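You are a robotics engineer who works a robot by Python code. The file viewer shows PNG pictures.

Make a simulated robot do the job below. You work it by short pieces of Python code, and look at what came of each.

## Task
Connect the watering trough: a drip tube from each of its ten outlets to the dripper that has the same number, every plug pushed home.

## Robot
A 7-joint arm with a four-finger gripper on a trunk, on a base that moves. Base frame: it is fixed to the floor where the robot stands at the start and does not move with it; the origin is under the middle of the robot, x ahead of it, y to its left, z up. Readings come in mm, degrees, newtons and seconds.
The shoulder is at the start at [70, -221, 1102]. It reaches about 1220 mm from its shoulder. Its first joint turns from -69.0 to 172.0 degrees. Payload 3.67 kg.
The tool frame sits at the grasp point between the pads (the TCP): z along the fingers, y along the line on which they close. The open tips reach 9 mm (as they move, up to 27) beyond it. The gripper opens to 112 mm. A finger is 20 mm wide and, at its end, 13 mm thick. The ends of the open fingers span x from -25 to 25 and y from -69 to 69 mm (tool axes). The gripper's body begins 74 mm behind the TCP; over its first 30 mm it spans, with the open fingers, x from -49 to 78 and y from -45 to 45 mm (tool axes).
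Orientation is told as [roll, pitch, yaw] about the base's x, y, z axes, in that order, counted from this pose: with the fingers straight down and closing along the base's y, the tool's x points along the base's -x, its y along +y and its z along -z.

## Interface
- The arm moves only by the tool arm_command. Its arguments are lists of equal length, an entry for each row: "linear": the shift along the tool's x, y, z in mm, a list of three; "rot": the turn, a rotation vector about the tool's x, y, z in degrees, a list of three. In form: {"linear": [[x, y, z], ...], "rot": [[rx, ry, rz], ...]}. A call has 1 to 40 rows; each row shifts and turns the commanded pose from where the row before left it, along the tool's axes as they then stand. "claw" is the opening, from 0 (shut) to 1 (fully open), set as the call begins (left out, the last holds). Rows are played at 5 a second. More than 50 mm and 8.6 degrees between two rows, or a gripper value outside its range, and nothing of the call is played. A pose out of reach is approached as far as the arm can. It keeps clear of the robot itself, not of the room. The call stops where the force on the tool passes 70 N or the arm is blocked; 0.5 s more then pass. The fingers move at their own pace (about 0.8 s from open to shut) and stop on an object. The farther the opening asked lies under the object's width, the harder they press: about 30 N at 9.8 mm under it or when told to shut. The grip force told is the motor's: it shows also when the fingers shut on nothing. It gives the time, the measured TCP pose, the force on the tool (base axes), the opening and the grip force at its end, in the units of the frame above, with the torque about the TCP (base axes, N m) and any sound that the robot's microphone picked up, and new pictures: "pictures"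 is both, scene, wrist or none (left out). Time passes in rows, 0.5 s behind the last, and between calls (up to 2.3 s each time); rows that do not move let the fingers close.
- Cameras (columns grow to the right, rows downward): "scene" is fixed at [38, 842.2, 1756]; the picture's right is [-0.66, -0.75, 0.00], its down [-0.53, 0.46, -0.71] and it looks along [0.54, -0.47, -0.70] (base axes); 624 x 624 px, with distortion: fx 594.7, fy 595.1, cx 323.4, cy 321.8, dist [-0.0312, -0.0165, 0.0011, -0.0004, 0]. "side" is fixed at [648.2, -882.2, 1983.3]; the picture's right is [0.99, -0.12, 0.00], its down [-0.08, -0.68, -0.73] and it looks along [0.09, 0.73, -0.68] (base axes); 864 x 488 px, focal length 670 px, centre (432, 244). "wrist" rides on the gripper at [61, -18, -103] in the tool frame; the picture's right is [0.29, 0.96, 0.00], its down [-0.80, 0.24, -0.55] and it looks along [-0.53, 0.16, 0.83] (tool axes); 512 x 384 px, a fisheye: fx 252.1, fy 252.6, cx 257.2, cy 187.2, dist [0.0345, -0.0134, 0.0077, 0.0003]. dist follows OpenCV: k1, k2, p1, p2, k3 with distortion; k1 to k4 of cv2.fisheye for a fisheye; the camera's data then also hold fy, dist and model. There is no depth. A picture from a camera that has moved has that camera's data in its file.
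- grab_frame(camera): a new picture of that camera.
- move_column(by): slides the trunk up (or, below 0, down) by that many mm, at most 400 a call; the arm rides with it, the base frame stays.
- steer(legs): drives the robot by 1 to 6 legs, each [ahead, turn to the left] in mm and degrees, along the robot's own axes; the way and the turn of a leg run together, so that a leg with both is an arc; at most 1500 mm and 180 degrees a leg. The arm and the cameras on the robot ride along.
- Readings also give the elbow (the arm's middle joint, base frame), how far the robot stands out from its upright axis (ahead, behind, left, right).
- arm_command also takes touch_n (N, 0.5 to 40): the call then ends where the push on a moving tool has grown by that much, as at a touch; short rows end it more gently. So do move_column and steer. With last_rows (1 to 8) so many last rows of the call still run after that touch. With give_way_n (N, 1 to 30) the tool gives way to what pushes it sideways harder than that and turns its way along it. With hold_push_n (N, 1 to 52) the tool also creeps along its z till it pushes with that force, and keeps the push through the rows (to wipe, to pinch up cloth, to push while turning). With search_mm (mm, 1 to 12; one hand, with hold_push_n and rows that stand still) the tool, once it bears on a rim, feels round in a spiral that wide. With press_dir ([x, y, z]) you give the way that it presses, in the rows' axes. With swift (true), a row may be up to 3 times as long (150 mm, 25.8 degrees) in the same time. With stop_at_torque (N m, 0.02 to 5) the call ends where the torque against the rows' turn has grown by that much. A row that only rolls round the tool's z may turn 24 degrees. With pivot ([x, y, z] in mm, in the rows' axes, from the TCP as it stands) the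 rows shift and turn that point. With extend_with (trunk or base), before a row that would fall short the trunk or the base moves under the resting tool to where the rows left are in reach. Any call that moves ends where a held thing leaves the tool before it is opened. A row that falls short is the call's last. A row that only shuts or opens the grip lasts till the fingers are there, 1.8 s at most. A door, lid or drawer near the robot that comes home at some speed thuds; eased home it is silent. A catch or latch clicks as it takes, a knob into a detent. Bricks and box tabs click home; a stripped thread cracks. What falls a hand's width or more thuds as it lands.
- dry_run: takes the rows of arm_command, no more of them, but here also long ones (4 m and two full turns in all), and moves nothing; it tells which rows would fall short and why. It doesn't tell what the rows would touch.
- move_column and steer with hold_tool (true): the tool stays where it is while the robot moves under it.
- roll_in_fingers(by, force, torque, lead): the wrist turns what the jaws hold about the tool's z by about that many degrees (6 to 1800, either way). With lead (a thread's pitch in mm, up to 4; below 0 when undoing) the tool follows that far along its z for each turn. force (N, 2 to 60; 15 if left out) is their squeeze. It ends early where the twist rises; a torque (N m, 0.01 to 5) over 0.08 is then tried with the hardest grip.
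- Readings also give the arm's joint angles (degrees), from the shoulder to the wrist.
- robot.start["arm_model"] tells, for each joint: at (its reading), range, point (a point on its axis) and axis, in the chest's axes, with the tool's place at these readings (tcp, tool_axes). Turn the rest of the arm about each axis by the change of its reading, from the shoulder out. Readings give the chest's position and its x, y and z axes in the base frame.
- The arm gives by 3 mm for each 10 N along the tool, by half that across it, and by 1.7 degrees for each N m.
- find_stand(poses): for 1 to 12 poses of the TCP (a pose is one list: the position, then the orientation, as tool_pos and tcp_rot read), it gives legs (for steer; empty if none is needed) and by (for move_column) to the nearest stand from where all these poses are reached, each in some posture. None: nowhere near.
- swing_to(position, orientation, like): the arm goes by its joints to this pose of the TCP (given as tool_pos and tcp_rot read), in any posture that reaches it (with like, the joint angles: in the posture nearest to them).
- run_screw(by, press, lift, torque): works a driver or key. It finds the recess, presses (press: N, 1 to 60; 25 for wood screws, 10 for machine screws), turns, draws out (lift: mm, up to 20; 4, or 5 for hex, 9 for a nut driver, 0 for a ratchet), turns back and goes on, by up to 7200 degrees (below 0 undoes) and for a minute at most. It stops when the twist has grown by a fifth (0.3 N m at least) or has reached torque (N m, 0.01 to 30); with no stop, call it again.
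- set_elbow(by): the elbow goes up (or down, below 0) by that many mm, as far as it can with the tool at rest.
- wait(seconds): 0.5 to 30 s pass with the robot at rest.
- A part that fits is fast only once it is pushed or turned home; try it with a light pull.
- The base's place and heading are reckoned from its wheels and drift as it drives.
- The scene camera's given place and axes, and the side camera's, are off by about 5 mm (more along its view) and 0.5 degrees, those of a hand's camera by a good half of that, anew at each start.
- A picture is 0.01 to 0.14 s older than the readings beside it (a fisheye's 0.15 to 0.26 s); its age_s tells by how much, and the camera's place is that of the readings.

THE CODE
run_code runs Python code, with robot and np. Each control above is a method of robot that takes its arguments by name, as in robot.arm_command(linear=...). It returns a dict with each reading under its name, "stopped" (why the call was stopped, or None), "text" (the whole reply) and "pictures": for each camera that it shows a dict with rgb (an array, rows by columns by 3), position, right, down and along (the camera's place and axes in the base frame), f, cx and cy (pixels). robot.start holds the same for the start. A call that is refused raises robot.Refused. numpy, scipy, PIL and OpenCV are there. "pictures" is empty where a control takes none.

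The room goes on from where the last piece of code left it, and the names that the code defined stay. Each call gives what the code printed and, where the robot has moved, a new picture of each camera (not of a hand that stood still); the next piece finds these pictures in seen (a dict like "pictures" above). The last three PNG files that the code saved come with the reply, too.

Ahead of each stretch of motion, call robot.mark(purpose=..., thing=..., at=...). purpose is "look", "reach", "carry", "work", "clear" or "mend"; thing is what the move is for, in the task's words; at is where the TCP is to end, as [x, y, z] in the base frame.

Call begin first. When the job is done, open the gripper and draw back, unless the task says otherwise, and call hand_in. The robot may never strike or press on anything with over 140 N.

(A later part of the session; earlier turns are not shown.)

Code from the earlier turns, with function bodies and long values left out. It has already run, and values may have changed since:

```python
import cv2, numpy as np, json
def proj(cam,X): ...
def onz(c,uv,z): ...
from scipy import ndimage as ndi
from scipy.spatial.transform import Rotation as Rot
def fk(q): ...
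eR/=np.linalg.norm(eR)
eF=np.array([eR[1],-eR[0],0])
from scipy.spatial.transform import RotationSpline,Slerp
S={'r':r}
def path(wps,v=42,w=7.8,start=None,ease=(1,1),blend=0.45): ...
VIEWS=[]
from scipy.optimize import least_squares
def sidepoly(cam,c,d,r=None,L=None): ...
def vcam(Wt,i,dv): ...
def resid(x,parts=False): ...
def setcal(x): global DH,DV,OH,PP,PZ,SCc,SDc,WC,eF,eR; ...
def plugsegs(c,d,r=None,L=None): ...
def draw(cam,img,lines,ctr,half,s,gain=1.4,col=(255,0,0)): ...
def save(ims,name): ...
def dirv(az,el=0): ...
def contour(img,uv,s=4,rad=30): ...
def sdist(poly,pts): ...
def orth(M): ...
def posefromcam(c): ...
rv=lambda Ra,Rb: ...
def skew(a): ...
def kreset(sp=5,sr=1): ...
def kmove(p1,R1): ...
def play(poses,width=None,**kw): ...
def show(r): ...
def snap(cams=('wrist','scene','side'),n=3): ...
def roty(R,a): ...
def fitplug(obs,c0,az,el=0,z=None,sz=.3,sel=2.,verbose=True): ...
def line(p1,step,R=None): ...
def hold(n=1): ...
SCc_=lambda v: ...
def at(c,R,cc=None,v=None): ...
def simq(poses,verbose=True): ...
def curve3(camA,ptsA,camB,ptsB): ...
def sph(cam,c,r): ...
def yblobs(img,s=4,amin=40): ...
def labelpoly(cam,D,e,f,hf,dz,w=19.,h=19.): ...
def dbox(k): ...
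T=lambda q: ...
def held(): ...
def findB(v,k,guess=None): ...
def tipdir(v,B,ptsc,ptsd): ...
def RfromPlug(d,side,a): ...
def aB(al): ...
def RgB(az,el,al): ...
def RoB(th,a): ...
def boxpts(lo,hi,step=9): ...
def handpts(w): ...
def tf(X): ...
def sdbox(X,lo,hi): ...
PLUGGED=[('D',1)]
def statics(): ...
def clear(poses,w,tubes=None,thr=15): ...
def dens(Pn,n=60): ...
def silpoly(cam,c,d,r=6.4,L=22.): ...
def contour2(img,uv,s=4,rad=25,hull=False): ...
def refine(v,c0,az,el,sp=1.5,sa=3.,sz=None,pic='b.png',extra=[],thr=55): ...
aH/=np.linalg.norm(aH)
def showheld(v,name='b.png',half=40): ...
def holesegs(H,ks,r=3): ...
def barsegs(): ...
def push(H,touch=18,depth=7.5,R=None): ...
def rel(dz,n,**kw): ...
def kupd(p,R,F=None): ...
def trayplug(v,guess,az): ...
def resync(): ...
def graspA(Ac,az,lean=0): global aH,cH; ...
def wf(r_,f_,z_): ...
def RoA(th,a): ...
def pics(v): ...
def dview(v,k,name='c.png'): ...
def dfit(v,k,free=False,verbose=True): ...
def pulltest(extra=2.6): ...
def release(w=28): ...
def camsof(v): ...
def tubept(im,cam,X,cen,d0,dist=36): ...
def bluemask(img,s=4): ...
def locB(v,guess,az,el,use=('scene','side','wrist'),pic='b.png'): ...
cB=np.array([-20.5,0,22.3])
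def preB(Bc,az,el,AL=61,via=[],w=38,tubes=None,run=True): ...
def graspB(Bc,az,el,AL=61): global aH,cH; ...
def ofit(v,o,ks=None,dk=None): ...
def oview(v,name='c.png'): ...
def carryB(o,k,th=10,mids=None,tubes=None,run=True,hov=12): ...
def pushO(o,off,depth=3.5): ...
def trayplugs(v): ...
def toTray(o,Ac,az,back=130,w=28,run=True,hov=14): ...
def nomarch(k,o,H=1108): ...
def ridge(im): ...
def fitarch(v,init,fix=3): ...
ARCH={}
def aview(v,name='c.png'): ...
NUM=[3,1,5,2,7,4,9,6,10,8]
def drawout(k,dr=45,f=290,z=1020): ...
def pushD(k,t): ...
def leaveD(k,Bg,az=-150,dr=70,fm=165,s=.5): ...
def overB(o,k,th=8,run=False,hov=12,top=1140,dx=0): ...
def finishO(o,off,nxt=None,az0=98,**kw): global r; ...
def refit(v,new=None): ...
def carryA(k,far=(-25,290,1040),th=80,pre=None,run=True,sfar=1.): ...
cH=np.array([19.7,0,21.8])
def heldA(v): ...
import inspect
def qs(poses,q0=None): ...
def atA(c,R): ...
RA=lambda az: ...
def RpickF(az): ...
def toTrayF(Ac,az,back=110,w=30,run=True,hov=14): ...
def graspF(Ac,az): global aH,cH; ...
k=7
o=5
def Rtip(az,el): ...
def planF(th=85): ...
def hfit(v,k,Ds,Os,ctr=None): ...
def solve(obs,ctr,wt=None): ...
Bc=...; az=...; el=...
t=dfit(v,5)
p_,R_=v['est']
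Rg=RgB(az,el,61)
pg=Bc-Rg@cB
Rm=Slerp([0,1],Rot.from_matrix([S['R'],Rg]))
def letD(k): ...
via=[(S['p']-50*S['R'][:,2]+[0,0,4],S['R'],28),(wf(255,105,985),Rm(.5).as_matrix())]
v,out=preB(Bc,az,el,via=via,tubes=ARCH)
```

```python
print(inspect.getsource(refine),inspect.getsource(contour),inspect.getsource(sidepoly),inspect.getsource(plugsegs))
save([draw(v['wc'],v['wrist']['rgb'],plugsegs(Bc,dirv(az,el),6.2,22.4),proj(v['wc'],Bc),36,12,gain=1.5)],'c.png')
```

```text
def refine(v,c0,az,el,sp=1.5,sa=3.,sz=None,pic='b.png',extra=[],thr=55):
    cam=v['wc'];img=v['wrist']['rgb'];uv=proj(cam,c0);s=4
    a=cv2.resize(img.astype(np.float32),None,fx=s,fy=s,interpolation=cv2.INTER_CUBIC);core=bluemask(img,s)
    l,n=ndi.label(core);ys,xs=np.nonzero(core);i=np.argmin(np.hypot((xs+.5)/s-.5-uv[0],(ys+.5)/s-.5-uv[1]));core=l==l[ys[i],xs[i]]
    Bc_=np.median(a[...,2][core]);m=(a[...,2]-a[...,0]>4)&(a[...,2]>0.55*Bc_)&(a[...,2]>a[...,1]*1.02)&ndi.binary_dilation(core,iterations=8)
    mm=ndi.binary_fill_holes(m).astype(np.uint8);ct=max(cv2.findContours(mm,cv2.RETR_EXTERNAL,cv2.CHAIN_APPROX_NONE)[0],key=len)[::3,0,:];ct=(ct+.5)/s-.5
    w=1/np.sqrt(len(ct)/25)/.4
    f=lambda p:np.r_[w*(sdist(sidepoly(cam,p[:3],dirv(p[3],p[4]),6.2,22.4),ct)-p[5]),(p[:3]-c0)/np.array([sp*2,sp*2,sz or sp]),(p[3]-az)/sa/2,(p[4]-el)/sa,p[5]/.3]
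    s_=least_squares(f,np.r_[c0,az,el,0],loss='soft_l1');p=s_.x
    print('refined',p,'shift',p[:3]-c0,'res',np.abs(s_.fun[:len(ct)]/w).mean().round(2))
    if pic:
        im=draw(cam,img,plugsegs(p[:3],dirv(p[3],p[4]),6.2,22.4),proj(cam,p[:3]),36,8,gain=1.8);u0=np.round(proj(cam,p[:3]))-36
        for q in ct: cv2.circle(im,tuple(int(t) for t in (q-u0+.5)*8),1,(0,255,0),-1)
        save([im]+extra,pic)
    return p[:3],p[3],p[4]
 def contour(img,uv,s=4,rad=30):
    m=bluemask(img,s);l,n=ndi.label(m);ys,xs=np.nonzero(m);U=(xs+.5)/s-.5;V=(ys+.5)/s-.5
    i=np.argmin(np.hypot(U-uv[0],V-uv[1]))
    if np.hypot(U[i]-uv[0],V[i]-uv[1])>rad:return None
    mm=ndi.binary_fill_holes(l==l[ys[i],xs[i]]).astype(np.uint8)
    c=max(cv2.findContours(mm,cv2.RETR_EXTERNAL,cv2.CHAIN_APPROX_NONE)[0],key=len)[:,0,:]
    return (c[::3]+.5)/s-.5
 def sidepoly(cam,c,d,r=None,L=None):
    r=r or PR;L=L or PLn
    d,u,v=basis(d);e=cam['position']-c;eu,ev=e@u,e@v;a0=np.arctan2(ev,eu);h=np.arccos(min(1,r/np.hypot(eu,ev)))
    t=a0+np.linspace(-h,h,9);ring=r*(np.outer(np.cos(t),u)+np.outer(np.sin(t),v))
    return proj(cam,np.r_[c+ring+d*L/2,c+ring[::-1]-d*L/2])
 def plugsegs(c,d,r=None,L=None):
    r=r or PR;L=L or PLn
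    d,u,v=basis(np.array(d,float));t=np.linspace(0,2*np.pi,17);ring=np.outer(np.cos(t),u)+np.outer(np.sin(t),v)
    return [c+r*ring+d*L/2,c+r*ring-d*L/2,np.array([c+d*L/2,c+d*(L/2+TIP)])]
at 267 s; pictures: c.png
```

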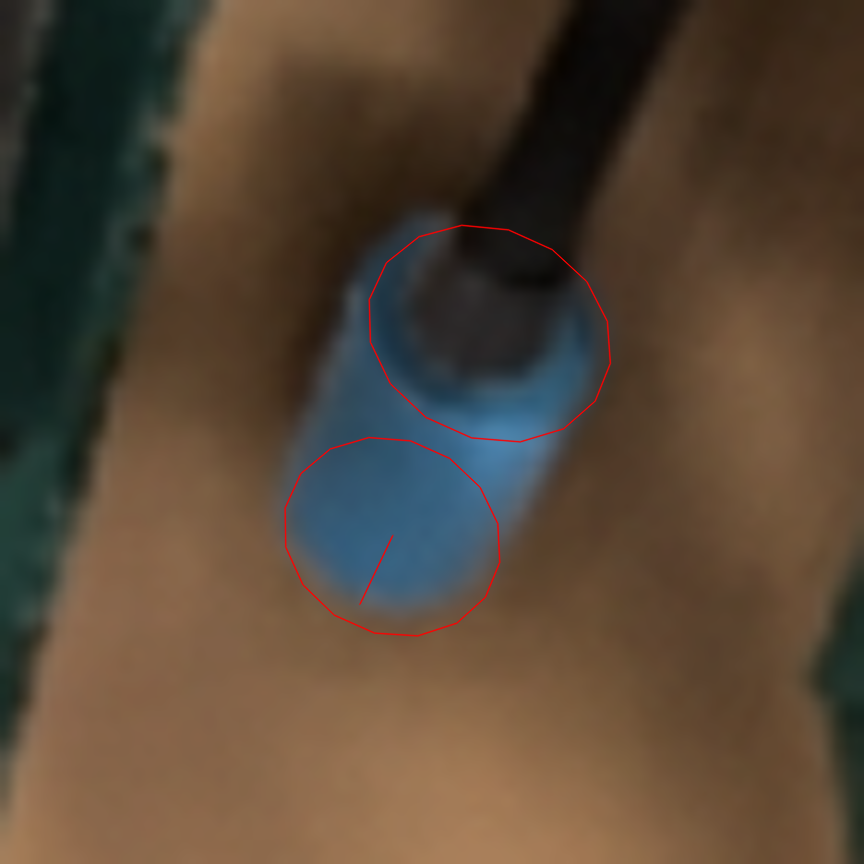

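```python
_refine0=refine
def refineB(v,c0,az,el,sp=1.5,sa=3.,sz=None,pic='b.png',extra=[],tipz=820.3):
    cam=v['wc'];img=v['wrist']['rgb'];uv=proj(cam,c0);s=4
    a=cv2.resize(img.astype(np.float32),None,fx=s,fy=s,interpolation=cv2.INTER_CUBIC);core=bluemask(img,s)
    l,n=ndi.label(core);ys,xs=np.nonzero(core);i=np.argmin(np.hypot((xs+.5)/s-.5-uv[0],(ys+.5)/s-.5-uv[1]));core=l==l[ys[i],xs[i]]
    Bc_=np.median(a[...,2][core]);m=(a[...,2]-a[...,0]>4)&(a[...,2]>0.55*Bc_)&(a[...,2]>a[...,1]*1.02)&ndi.binary_dilation(core,iterations=8)
    mm=ndi.binary_fill_holes(m).astype(np.uint8);ct0=max(cv2.findContours(mm,cv2.RETR_EXTERNAL,cv2.CHAIN_APPROX_NONE)[0],key=len)[::3,0,:];ct0=(ct0+.5)/s-.5
    p=np.r_[c0,az,el,0]
    p[:3]=onz(cam,uv+(ct0.mean(0)-sidepoly(cam,c0,dirv(az,el),6.2,22.4).mean(0))*[1,0.5],c0[2])
    for it in range(3):
        back=proj(cam,plugsegs(p[:3],dirv(p[3],p[4]),6.2,22.4)[1][:-1]).astype(np.float32)
        ct=np.array([q for q in ct0 if cv2.pointPolygonTest(back,(float(q[0]),float(q[1])),True)<-2.0])
        w=1/np.sqrt(len(ct)/25)/.4
        f=lambda p:np.r_[w*(sdist(sidepoly(cam,p[:3],dirv(p[3],p[4]),6.2,22.4),ct)-p[5]),(p[:3]-c0)/np.array([sp*2,sp*2,sp*2]),(p[3]-az)/sa/2,(p[4]-el)/sa,p[5]/.3,(p[2]+20*dirv(p[3],p[4])[2]-tipz)/.6]
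        s_=least_squares(f,p,loss='soft_l1');p=s_.x
    print('refinedB',p,'shift',p[:3]-c0,'res',np.abs(s_.fun[:len(ct)]/w).mean().round(2))
    if pic:
        im=draw(cam,img,plugsegs(p[:3],dirv(p[3],p[4]),6.2,22.4),proj(cam,p[:3]),36,8,gain=1.8);u0=np.round(proj(cam,p[:3]))-36
        for q in ct: cv2.circle(im,tuple(int(t) for t in (q-u0+.5)*8),1,(0,255,0),-1)
        save([im]+extra,pic)
    return p[:3],p[3],p[4]
def refine(v,c0,az,el,**kw):
    if el<-20:
        kw.pop('thr',None);return refineB(v,c0,az,el,**kw)
    return _refine0(v,c0,az,el,**kw)
out=refine(v,Bc,az,el,sa=2.5);print(S['R'].T@(out[0]-S['p']))
```

```text
refinedB [ 798.45  284.29  835.93 -112.4   -51.23   -0.09] shift [ 0.11  0.93 -1.32] res 0.17
[-21.27  -2.07  36.43]
at 267 s; pictures: b.png
```

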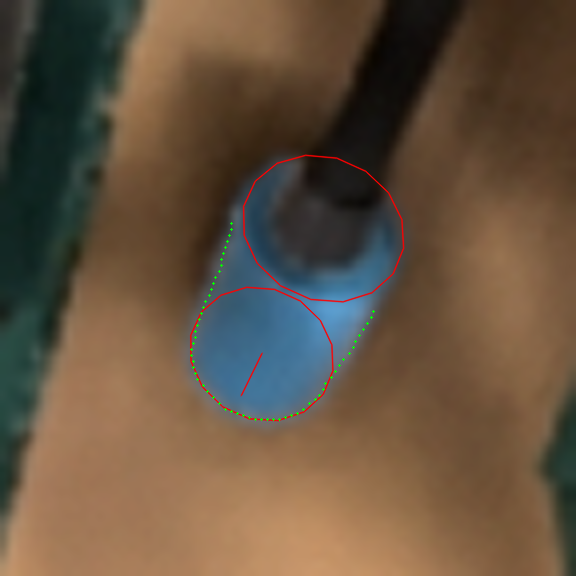

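```python
graspB(*out)
midsB=[(wf(265,-45,1010),.5),(OH[o]+[0,0,55]+115*eR+3*eF,1)]
carryB(o,k,mids=midsB,tubes=ARCH,run=False)
```

```text
t 267.9 pos [803.4 292.  865.9] err [ 0.93 -2.03  1.58] 0.38 F [-0.5, 0.1, -0.6] T [0.01, 0.0, -0.02] w 24.7 0.1 q [105, 66, 59, 96, 91, 50, 9] elb [623, -222, 1213] stop: None
refinedB [ 798.67  283.59  835.75 -114.66  -50.77   -0.41] shift [ 0.22 -0.7  -0.17] res 0.11
in tool [-21.13  -0.53  22.87] [-0.88 -0.03  0.48]
t 268.5 pos [803.9 292.5 865.5] err [ 0.64 -0.99  0.59] 0.18 F [-0.7, 0.5, 0.1] T [0.03, 0.0, -0.03] w 12.9 30.3 q [105, 66, 59, 96, 91, 50, 9] elb [623, -222, 1213] stop: None
    mean force: [0.13, -0.1, -0.21]
clear(18 rows): {('fing', 'table'): (9.8, 0), ('fing', 'bar'): (5.6, 18)}
min [ 87.  50.  59.  75.  91.  30. -45.] max [110.  69.  88.  98. 129.  56.   9.] err 1.5158245029548805e-15
at 268 s; pictures: scene, wrist, side, c.png
```

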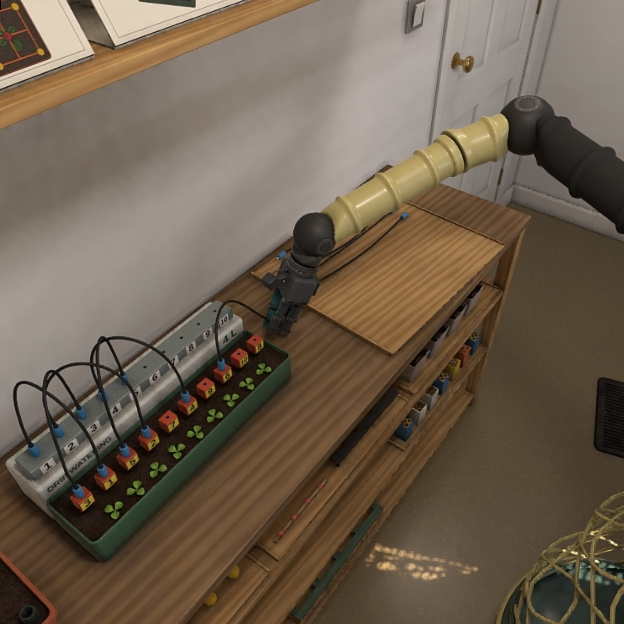

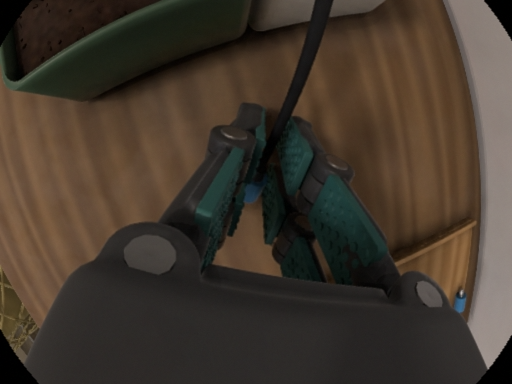

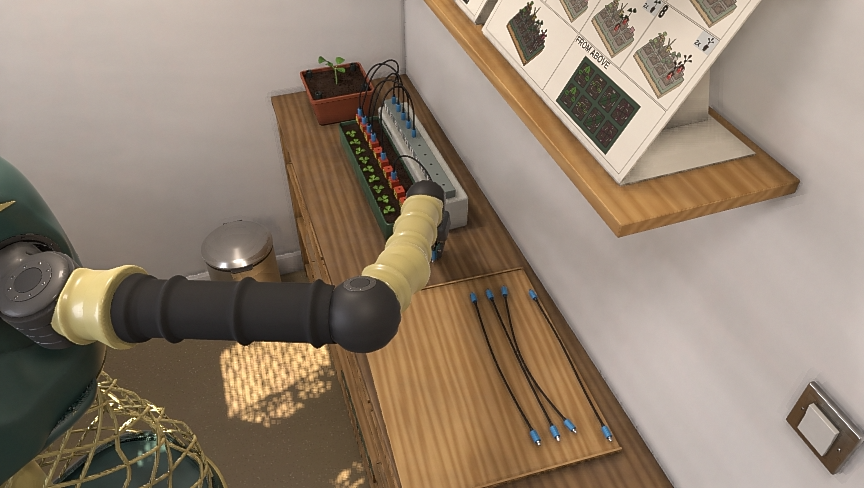

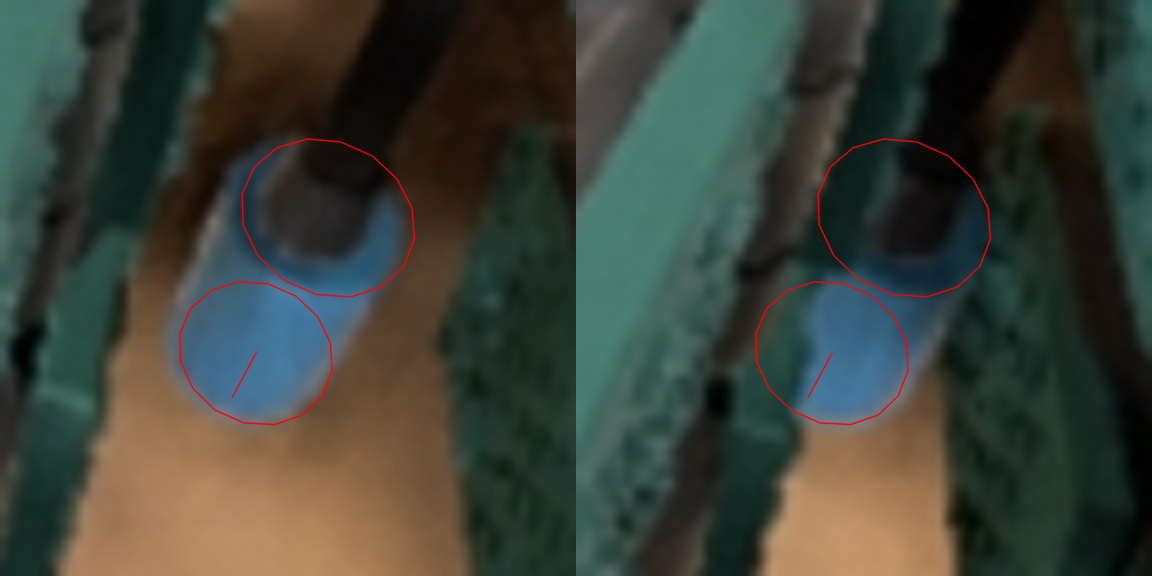

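```python
v,RO=carryB(o,k,mids=midsB,tubes=ARCH); off=ofit(v,o); print(off)
for g,a0 in(((871,130),100),((910,138),105),((947,142),95),((1010,121),105)):
    try: trayplug(v,g,a0)
    except Exception as e: print(e)
```

```text
clear(18 rows): {('fing', 'table'): (9.8, 0), ('fing', 'bar'): (5.6, 18)}
min [ 87.  50.  59.  75.  91.  30. -45.] max [110.  69.  88.  98. 129.  56.   9.] err 1.5158245029548805e-15
t 272.2 pos [ 805.4  578.5 1003.2] err [-0.8  -0.63 -0.05] 0.05 F [0.6, -0.3, -0.8] T [-0.01, -0.01, 0.0] w 12.9 29.9 q [90, 49, 83, 75, 129, 28, -43] elb [638, -62, 1164] stop: None
O 6 pix [244.09 253.21] offset right -0.15 front -0.72
[array([0.67, 0.3 , 0.  ])]
plug [871.63 131.36 833.92  93.15  -0.  ] res 0.25 59
plug [910.86 136.25 833.85  96.77  -0.  ] res 0.23 59
plug [946.23 141.12 833.88  82.09   0.  ] res 0.28 60
plug [1010.14  122.22  833.92   99.21   -0.01] res 0.23 56
at 272 s; pictures: scene, wrist, side, a.png, b.png, c.png
```

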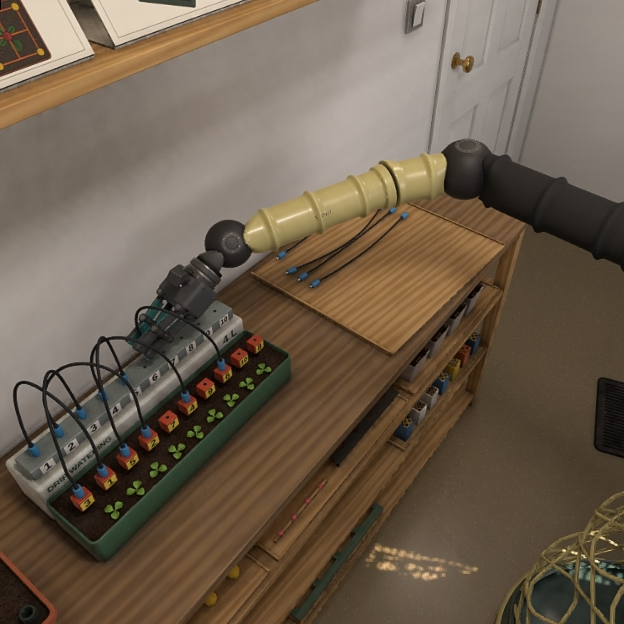

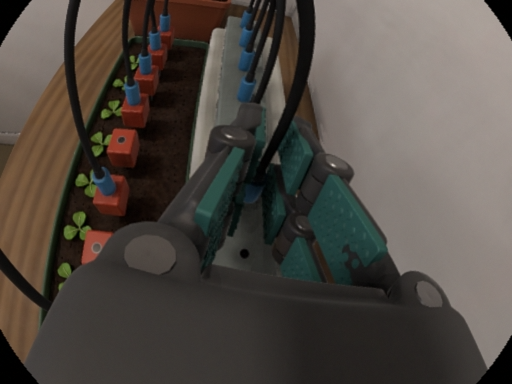

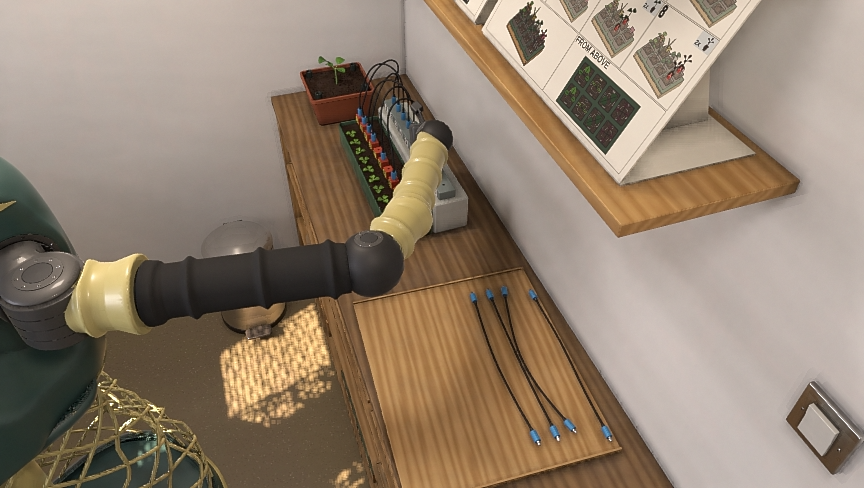

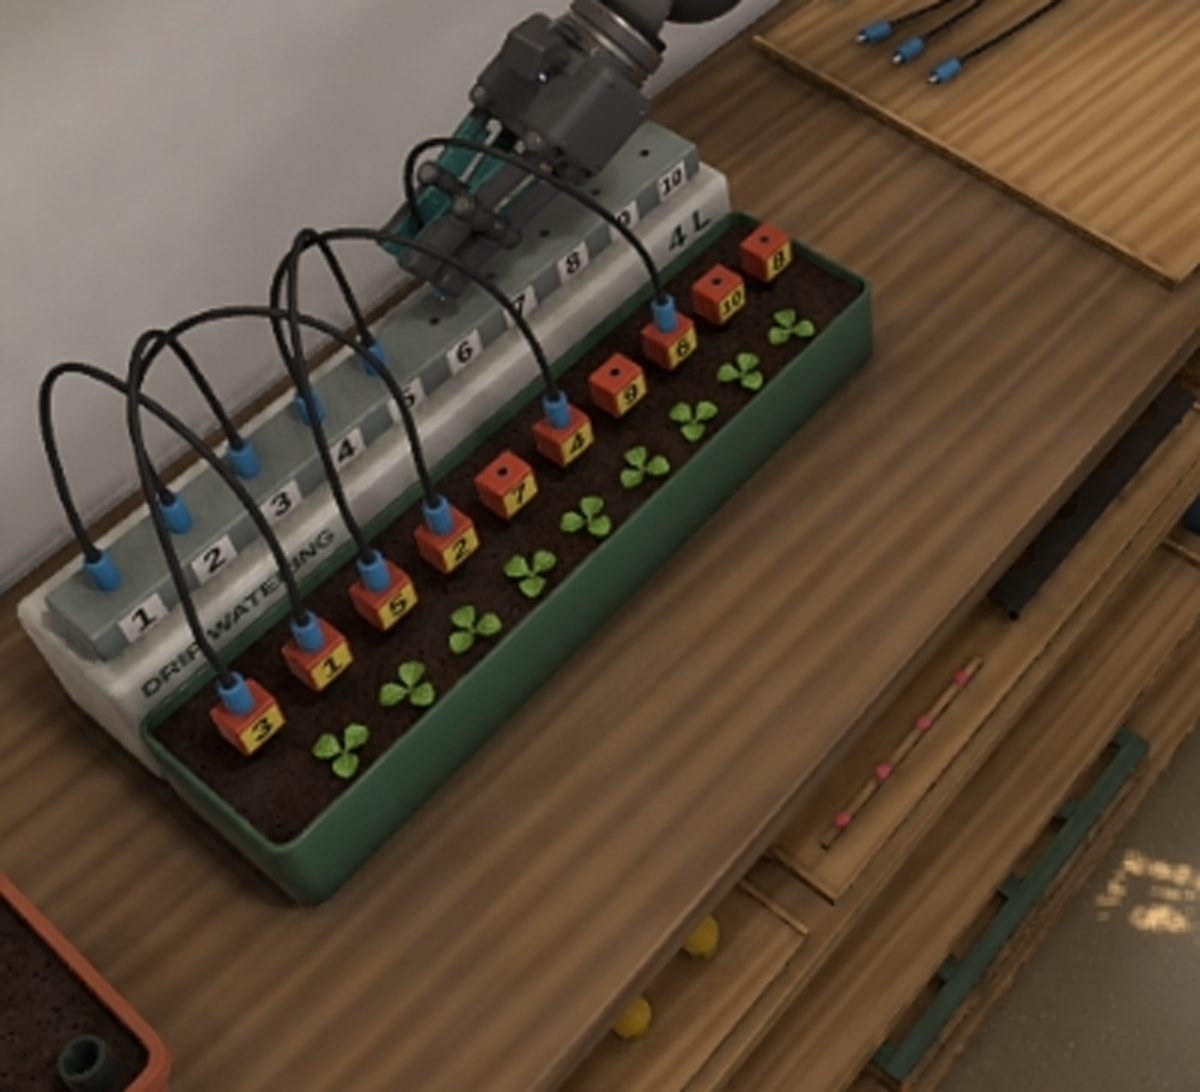

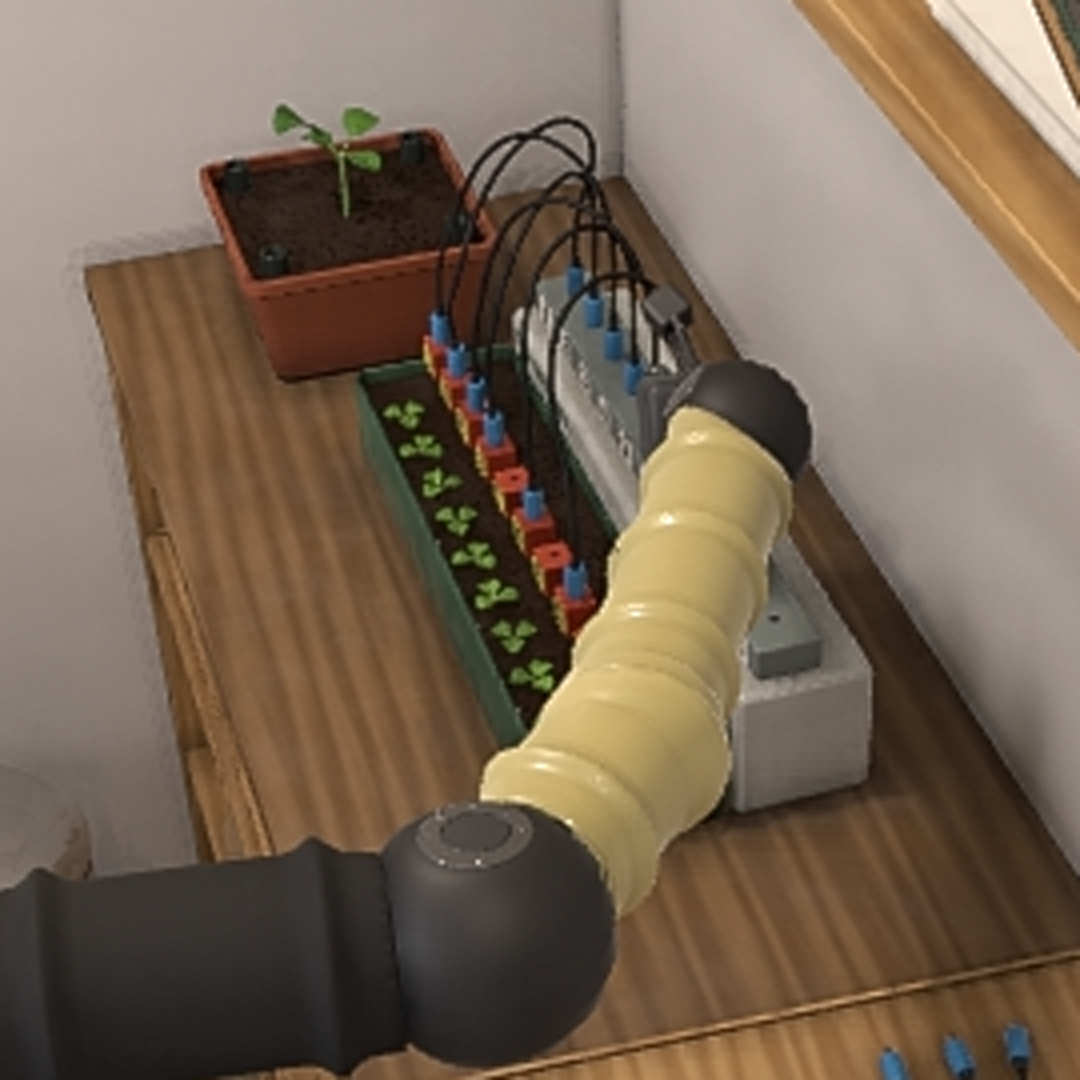

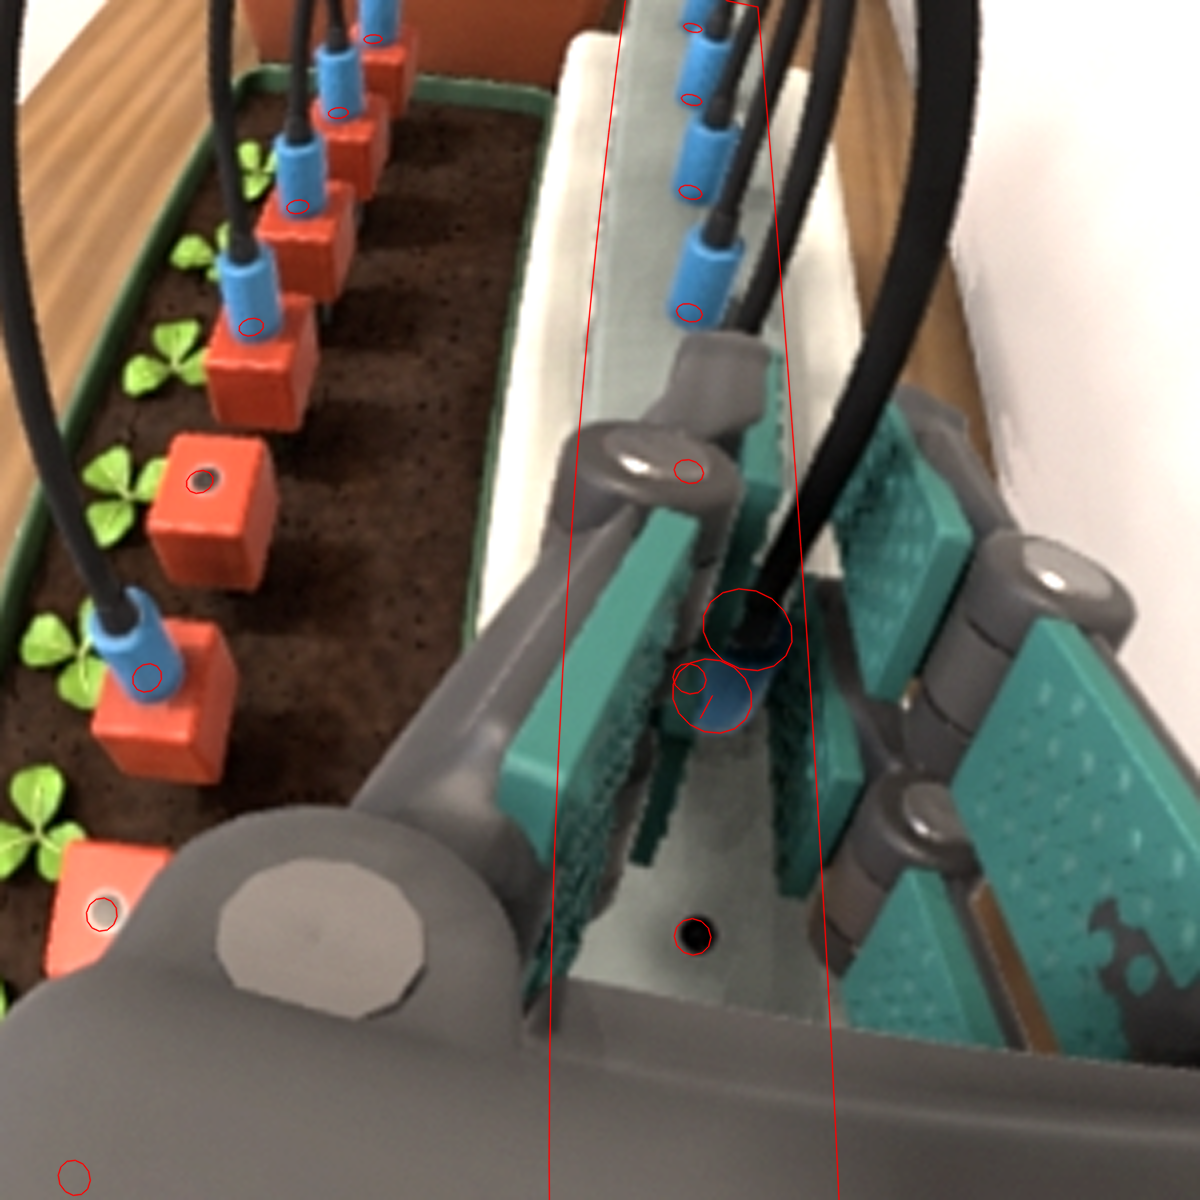

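```python
res=finishO(o,off[0],(871.6,131.4),az0=93,back=115,w=27)
if res is not None:
    v,Ac,az=res; refit(v,(k,o))
```

```text
plug [871.63 131.36 833.92  93.15  -0.  ] res 0.25 59
t 275.6 pos [803.8 590.6 984.7] err [-0.51 -0.56  6.94] 0.8 F [1.7, 3.3, 10.2] T [0.28, -0.05, 0.0] w 12.9 30.0 q [88, 48, 84, 74, 130, 27, -45] elb [639, -50, 1152] stop: None
    heard: snap
plug centre: right 0.1 front 0.4 up 10.6 F right -2.9 front -2.4 up 10.2
t 276.4 pos [803.9 590.7 984.2] err [-0.4  -0.44 -3.5 ] 0.18 F [-0.5, 3.0, -5.4] T [0.09, 0.03, 0.01] w 12.9 29.7 q [88, 48, 84, 74, 130, 28, -44] elb [640, -50, 1157] stop: None
pull 5.4 N, rose -0.5
t 278.0 pos [803.2 591.9 983.3] err [-1.1   0.79 -4.39] 0.18 F [-1.1, 0.7, 0.4] T [0.03, -0.04, 0.02] w 27.9 0.1 q [88, 48, 84, 74, 129, 27, -44] elb [638, -46, 1154] stop: None
    mean force: [-0.08, -0.35, -0.15]
clear(18 rows): {('fing', 'bar'): (3.7, 0), ('fing', 'plugO5'): (6.2, 0)}
min [ 88.  49.  63.  75.  95.  28. -44.] max [107.  73.  86.  87. 128.  81. -29.] err 1.1368683772161603e-15
t 282.0 pos [873.5 109.2 874.3] err [ 0.77 -2.19  4.1 ] 0.18 F [-0.6, -0.4, -0.7] T [-0.02, -0.01, 0.0] w 27.9 0.1 q [108, 72, 58, 86, 97, 76, -34] elb [605, -273, 1213] stop: None
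refined [871.39 132.27 834.62  94.31   0.15   0.03] shift [-0.24  0.91  0.02] res 0.2
in tool [22.23 -1.29 39.35]
at 282 s; pictures: scene, wrist, side, a.png, b.png, c.png
```

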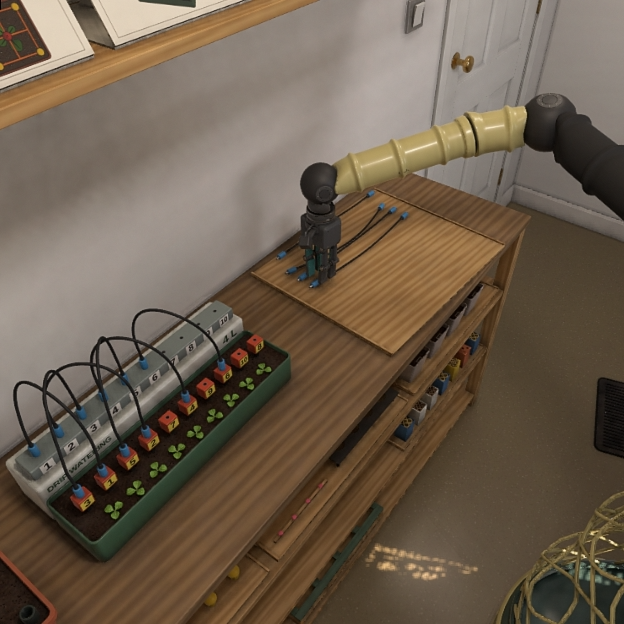

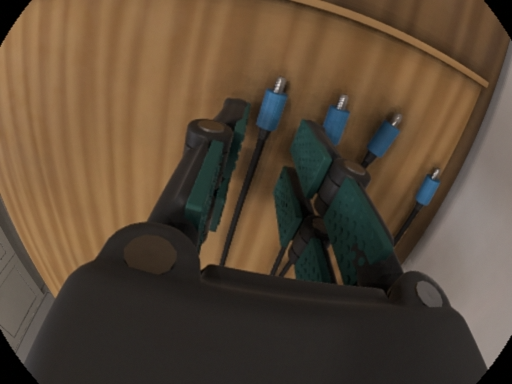

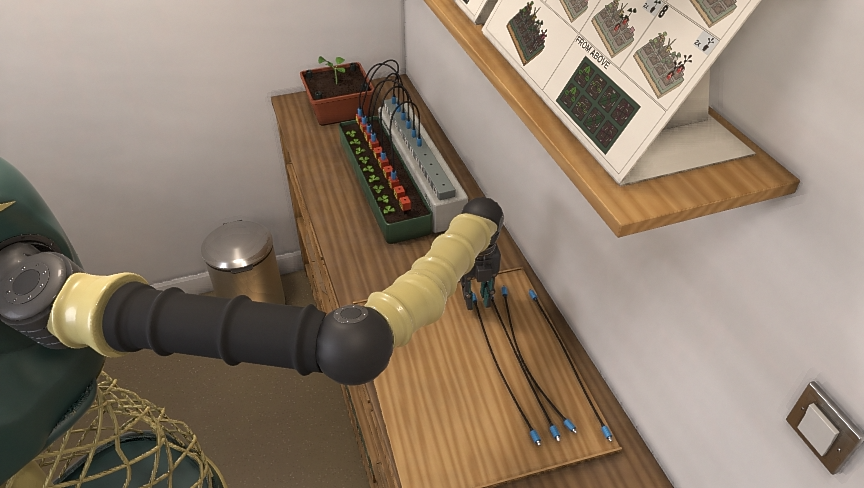

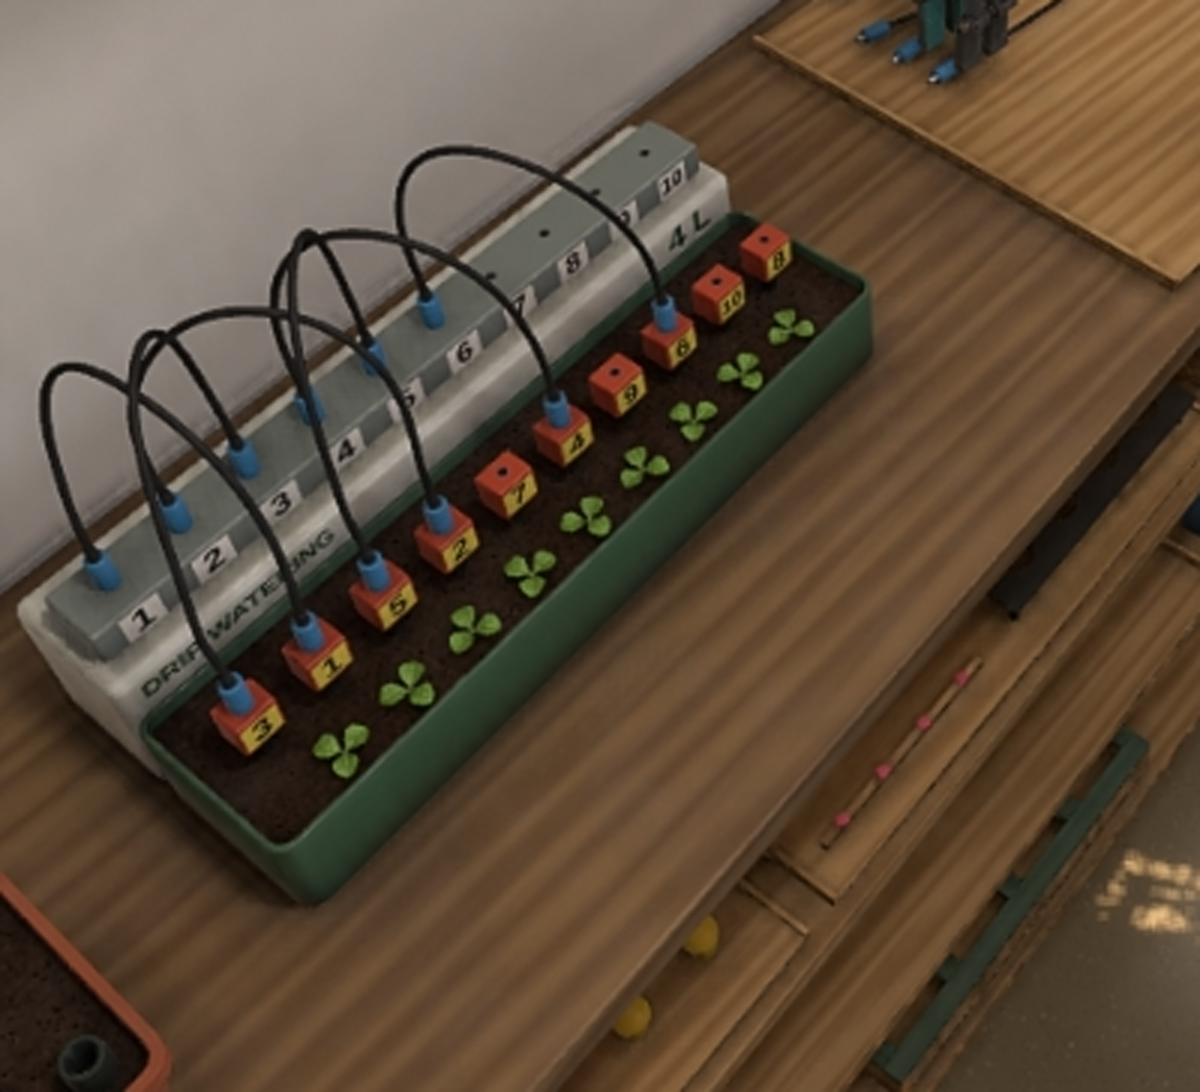

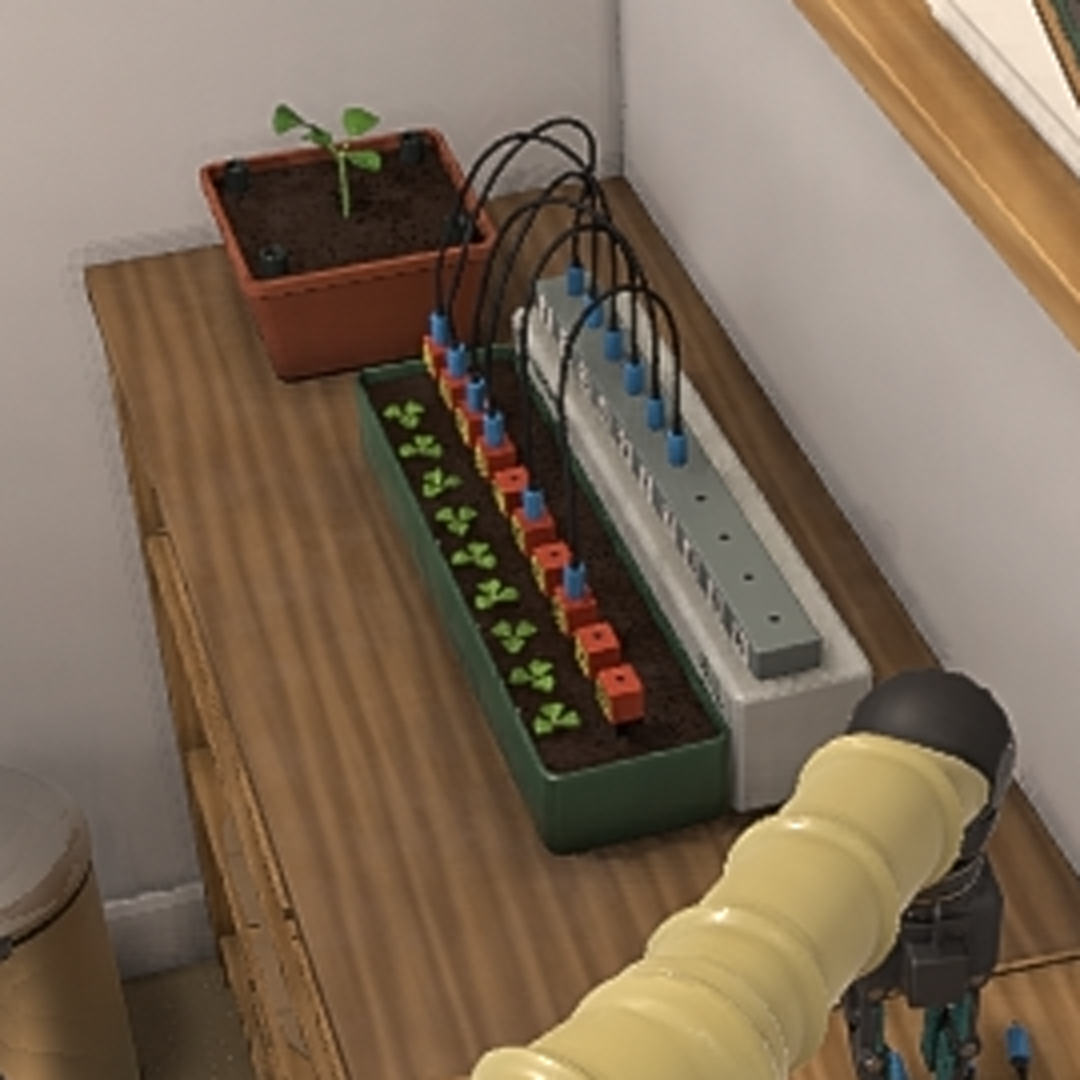

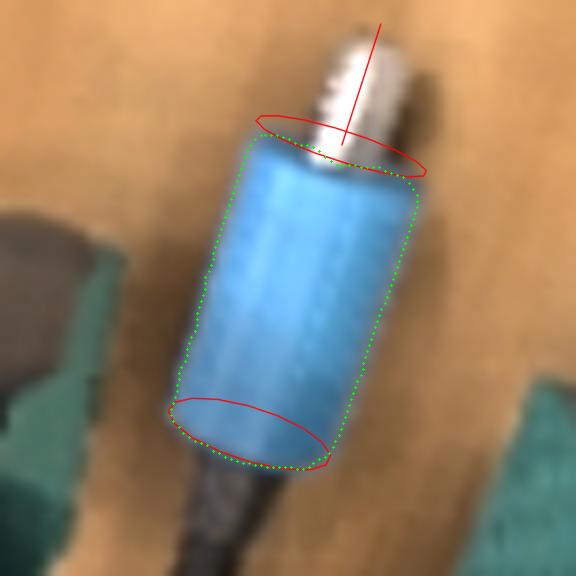

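```python
graspA(Ac,az)
hx=heldA(VIEWS[-1]);print(hx,cH)
if abs(hx-cH[0])<2.5: cH[0]=hx
k=4;o=6
carryA(k,far=(-10,285,1035),th=83,pre=[(wf(330,175,960),.25)],run=False)
```

```text
t 283.4 pos [872.4 110.5 856.8] err [-0.5  -1.83  0.6 ] 0.26 F [-0.5, -0.3, -0.6] T [0.01, -0.01, -0.01] w 27.9 0.1 q [108, 72, 57, 86, 97, 74, -35] elb [603, -268, 1204] stop: None
refined [871.16 131.58 835.1   94.61  -0.75   0.18] shift [-0.23 -0.69  0.5 ] res 0.29
in tool [19.58 -0.01 21.52] [ 1.   -0.01  0.  ]
t 284.0 pos [872.3 110.9 856.8] err [-0.33 -1.15  0.19] 0.22 F [0.4, -0.1, -0.5] T [0.0, 0.0, 0.02] w 12.7 30.0 q [108, 72, 57, 86, 97, 74, -35] elb [603, -268, 1204] stop: None
    mean force: [0.41, -0.35, 0.51]
19.7000000000001 [19.58  0.   21.52]
clear(35 rows): {('fing', 'table'): (9.3, 0)}
min [108.  -8.  23.  86.  33.  75. -35.] max [131.  72.  58. 127.  97.  98.  -4.] err 1.1368683772161603e-15
every row is in reach
at 284 s; pictures: scene, wrist, side, b.png
```

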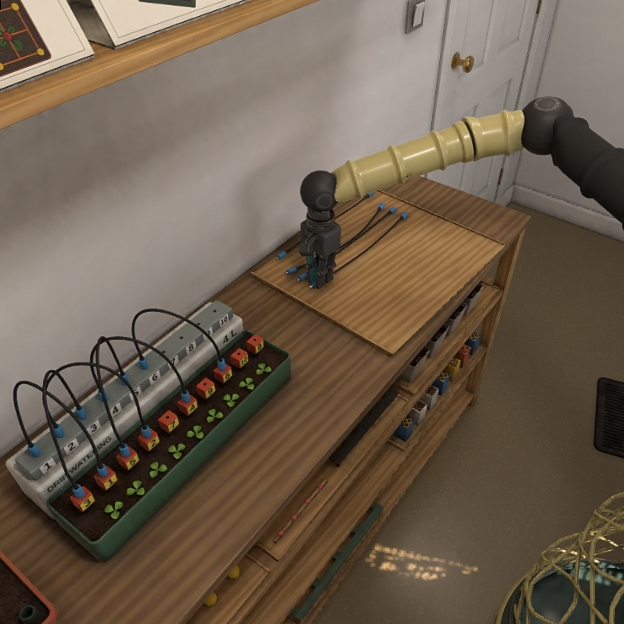

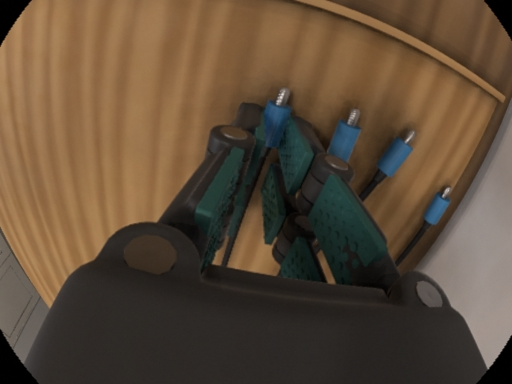

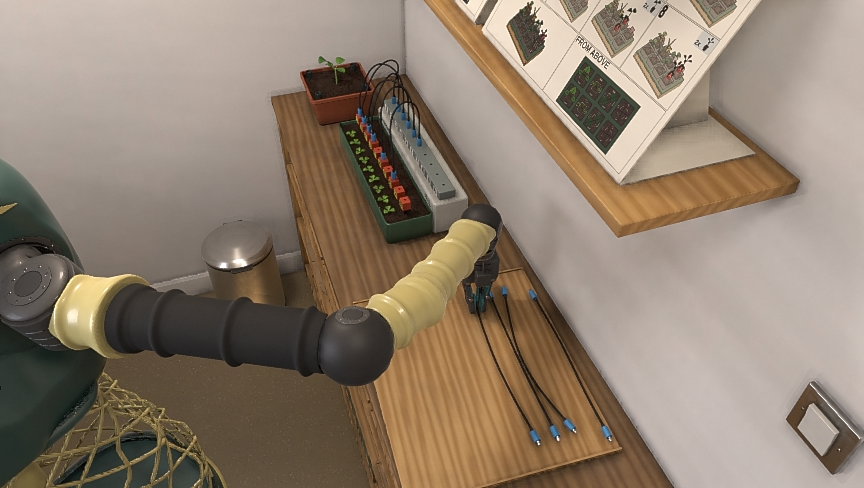

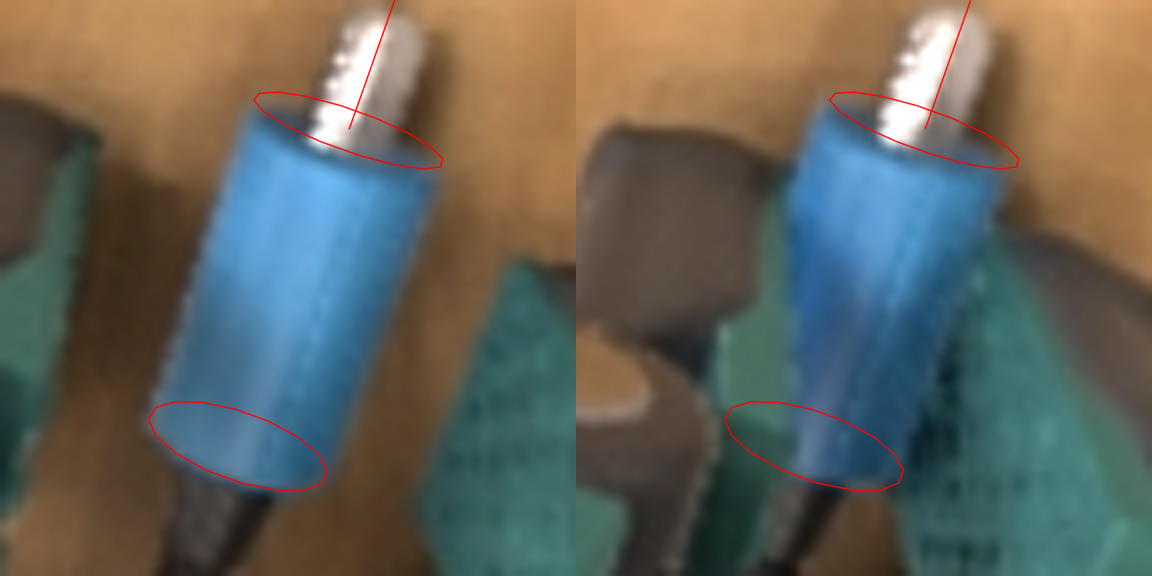

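```python
v,t=carryA(k,far=(-10,285,1035),th=83,pre=[(wf(330,175,960),.25)])
```

```text
clear(35 rows): {('fing', 'table'): (9.3, 0)}
min [108.  -8.  23.  86.  33.  75. -35.] max [131.  72.  58. 127.  97.  98.  -4.] err 1.1368683772161603e-15
every row is in reach
t 291.5 pos [673.7 616.1 972.6] err [ 0.62 -0.74  1.01] 0.32 F [-0.4, 0.3, -0.7] T [0.04, 0.01, -0.01] w 12.7 30.0 q [117, -2, 16, 93, 37, 78, -26] elb [418, 293, 1378] stop: None
labels [2, 3, 4, 5, 6] offset right -0.27 front -0.74 up -0.89 [ 0.15  0.01 -0.01  0.25  0.04] res 0.14
B? [array([127., 146., 835.])]
at 292 s; pictures: scene, wrist, side, a.png, b.png, c.png
```

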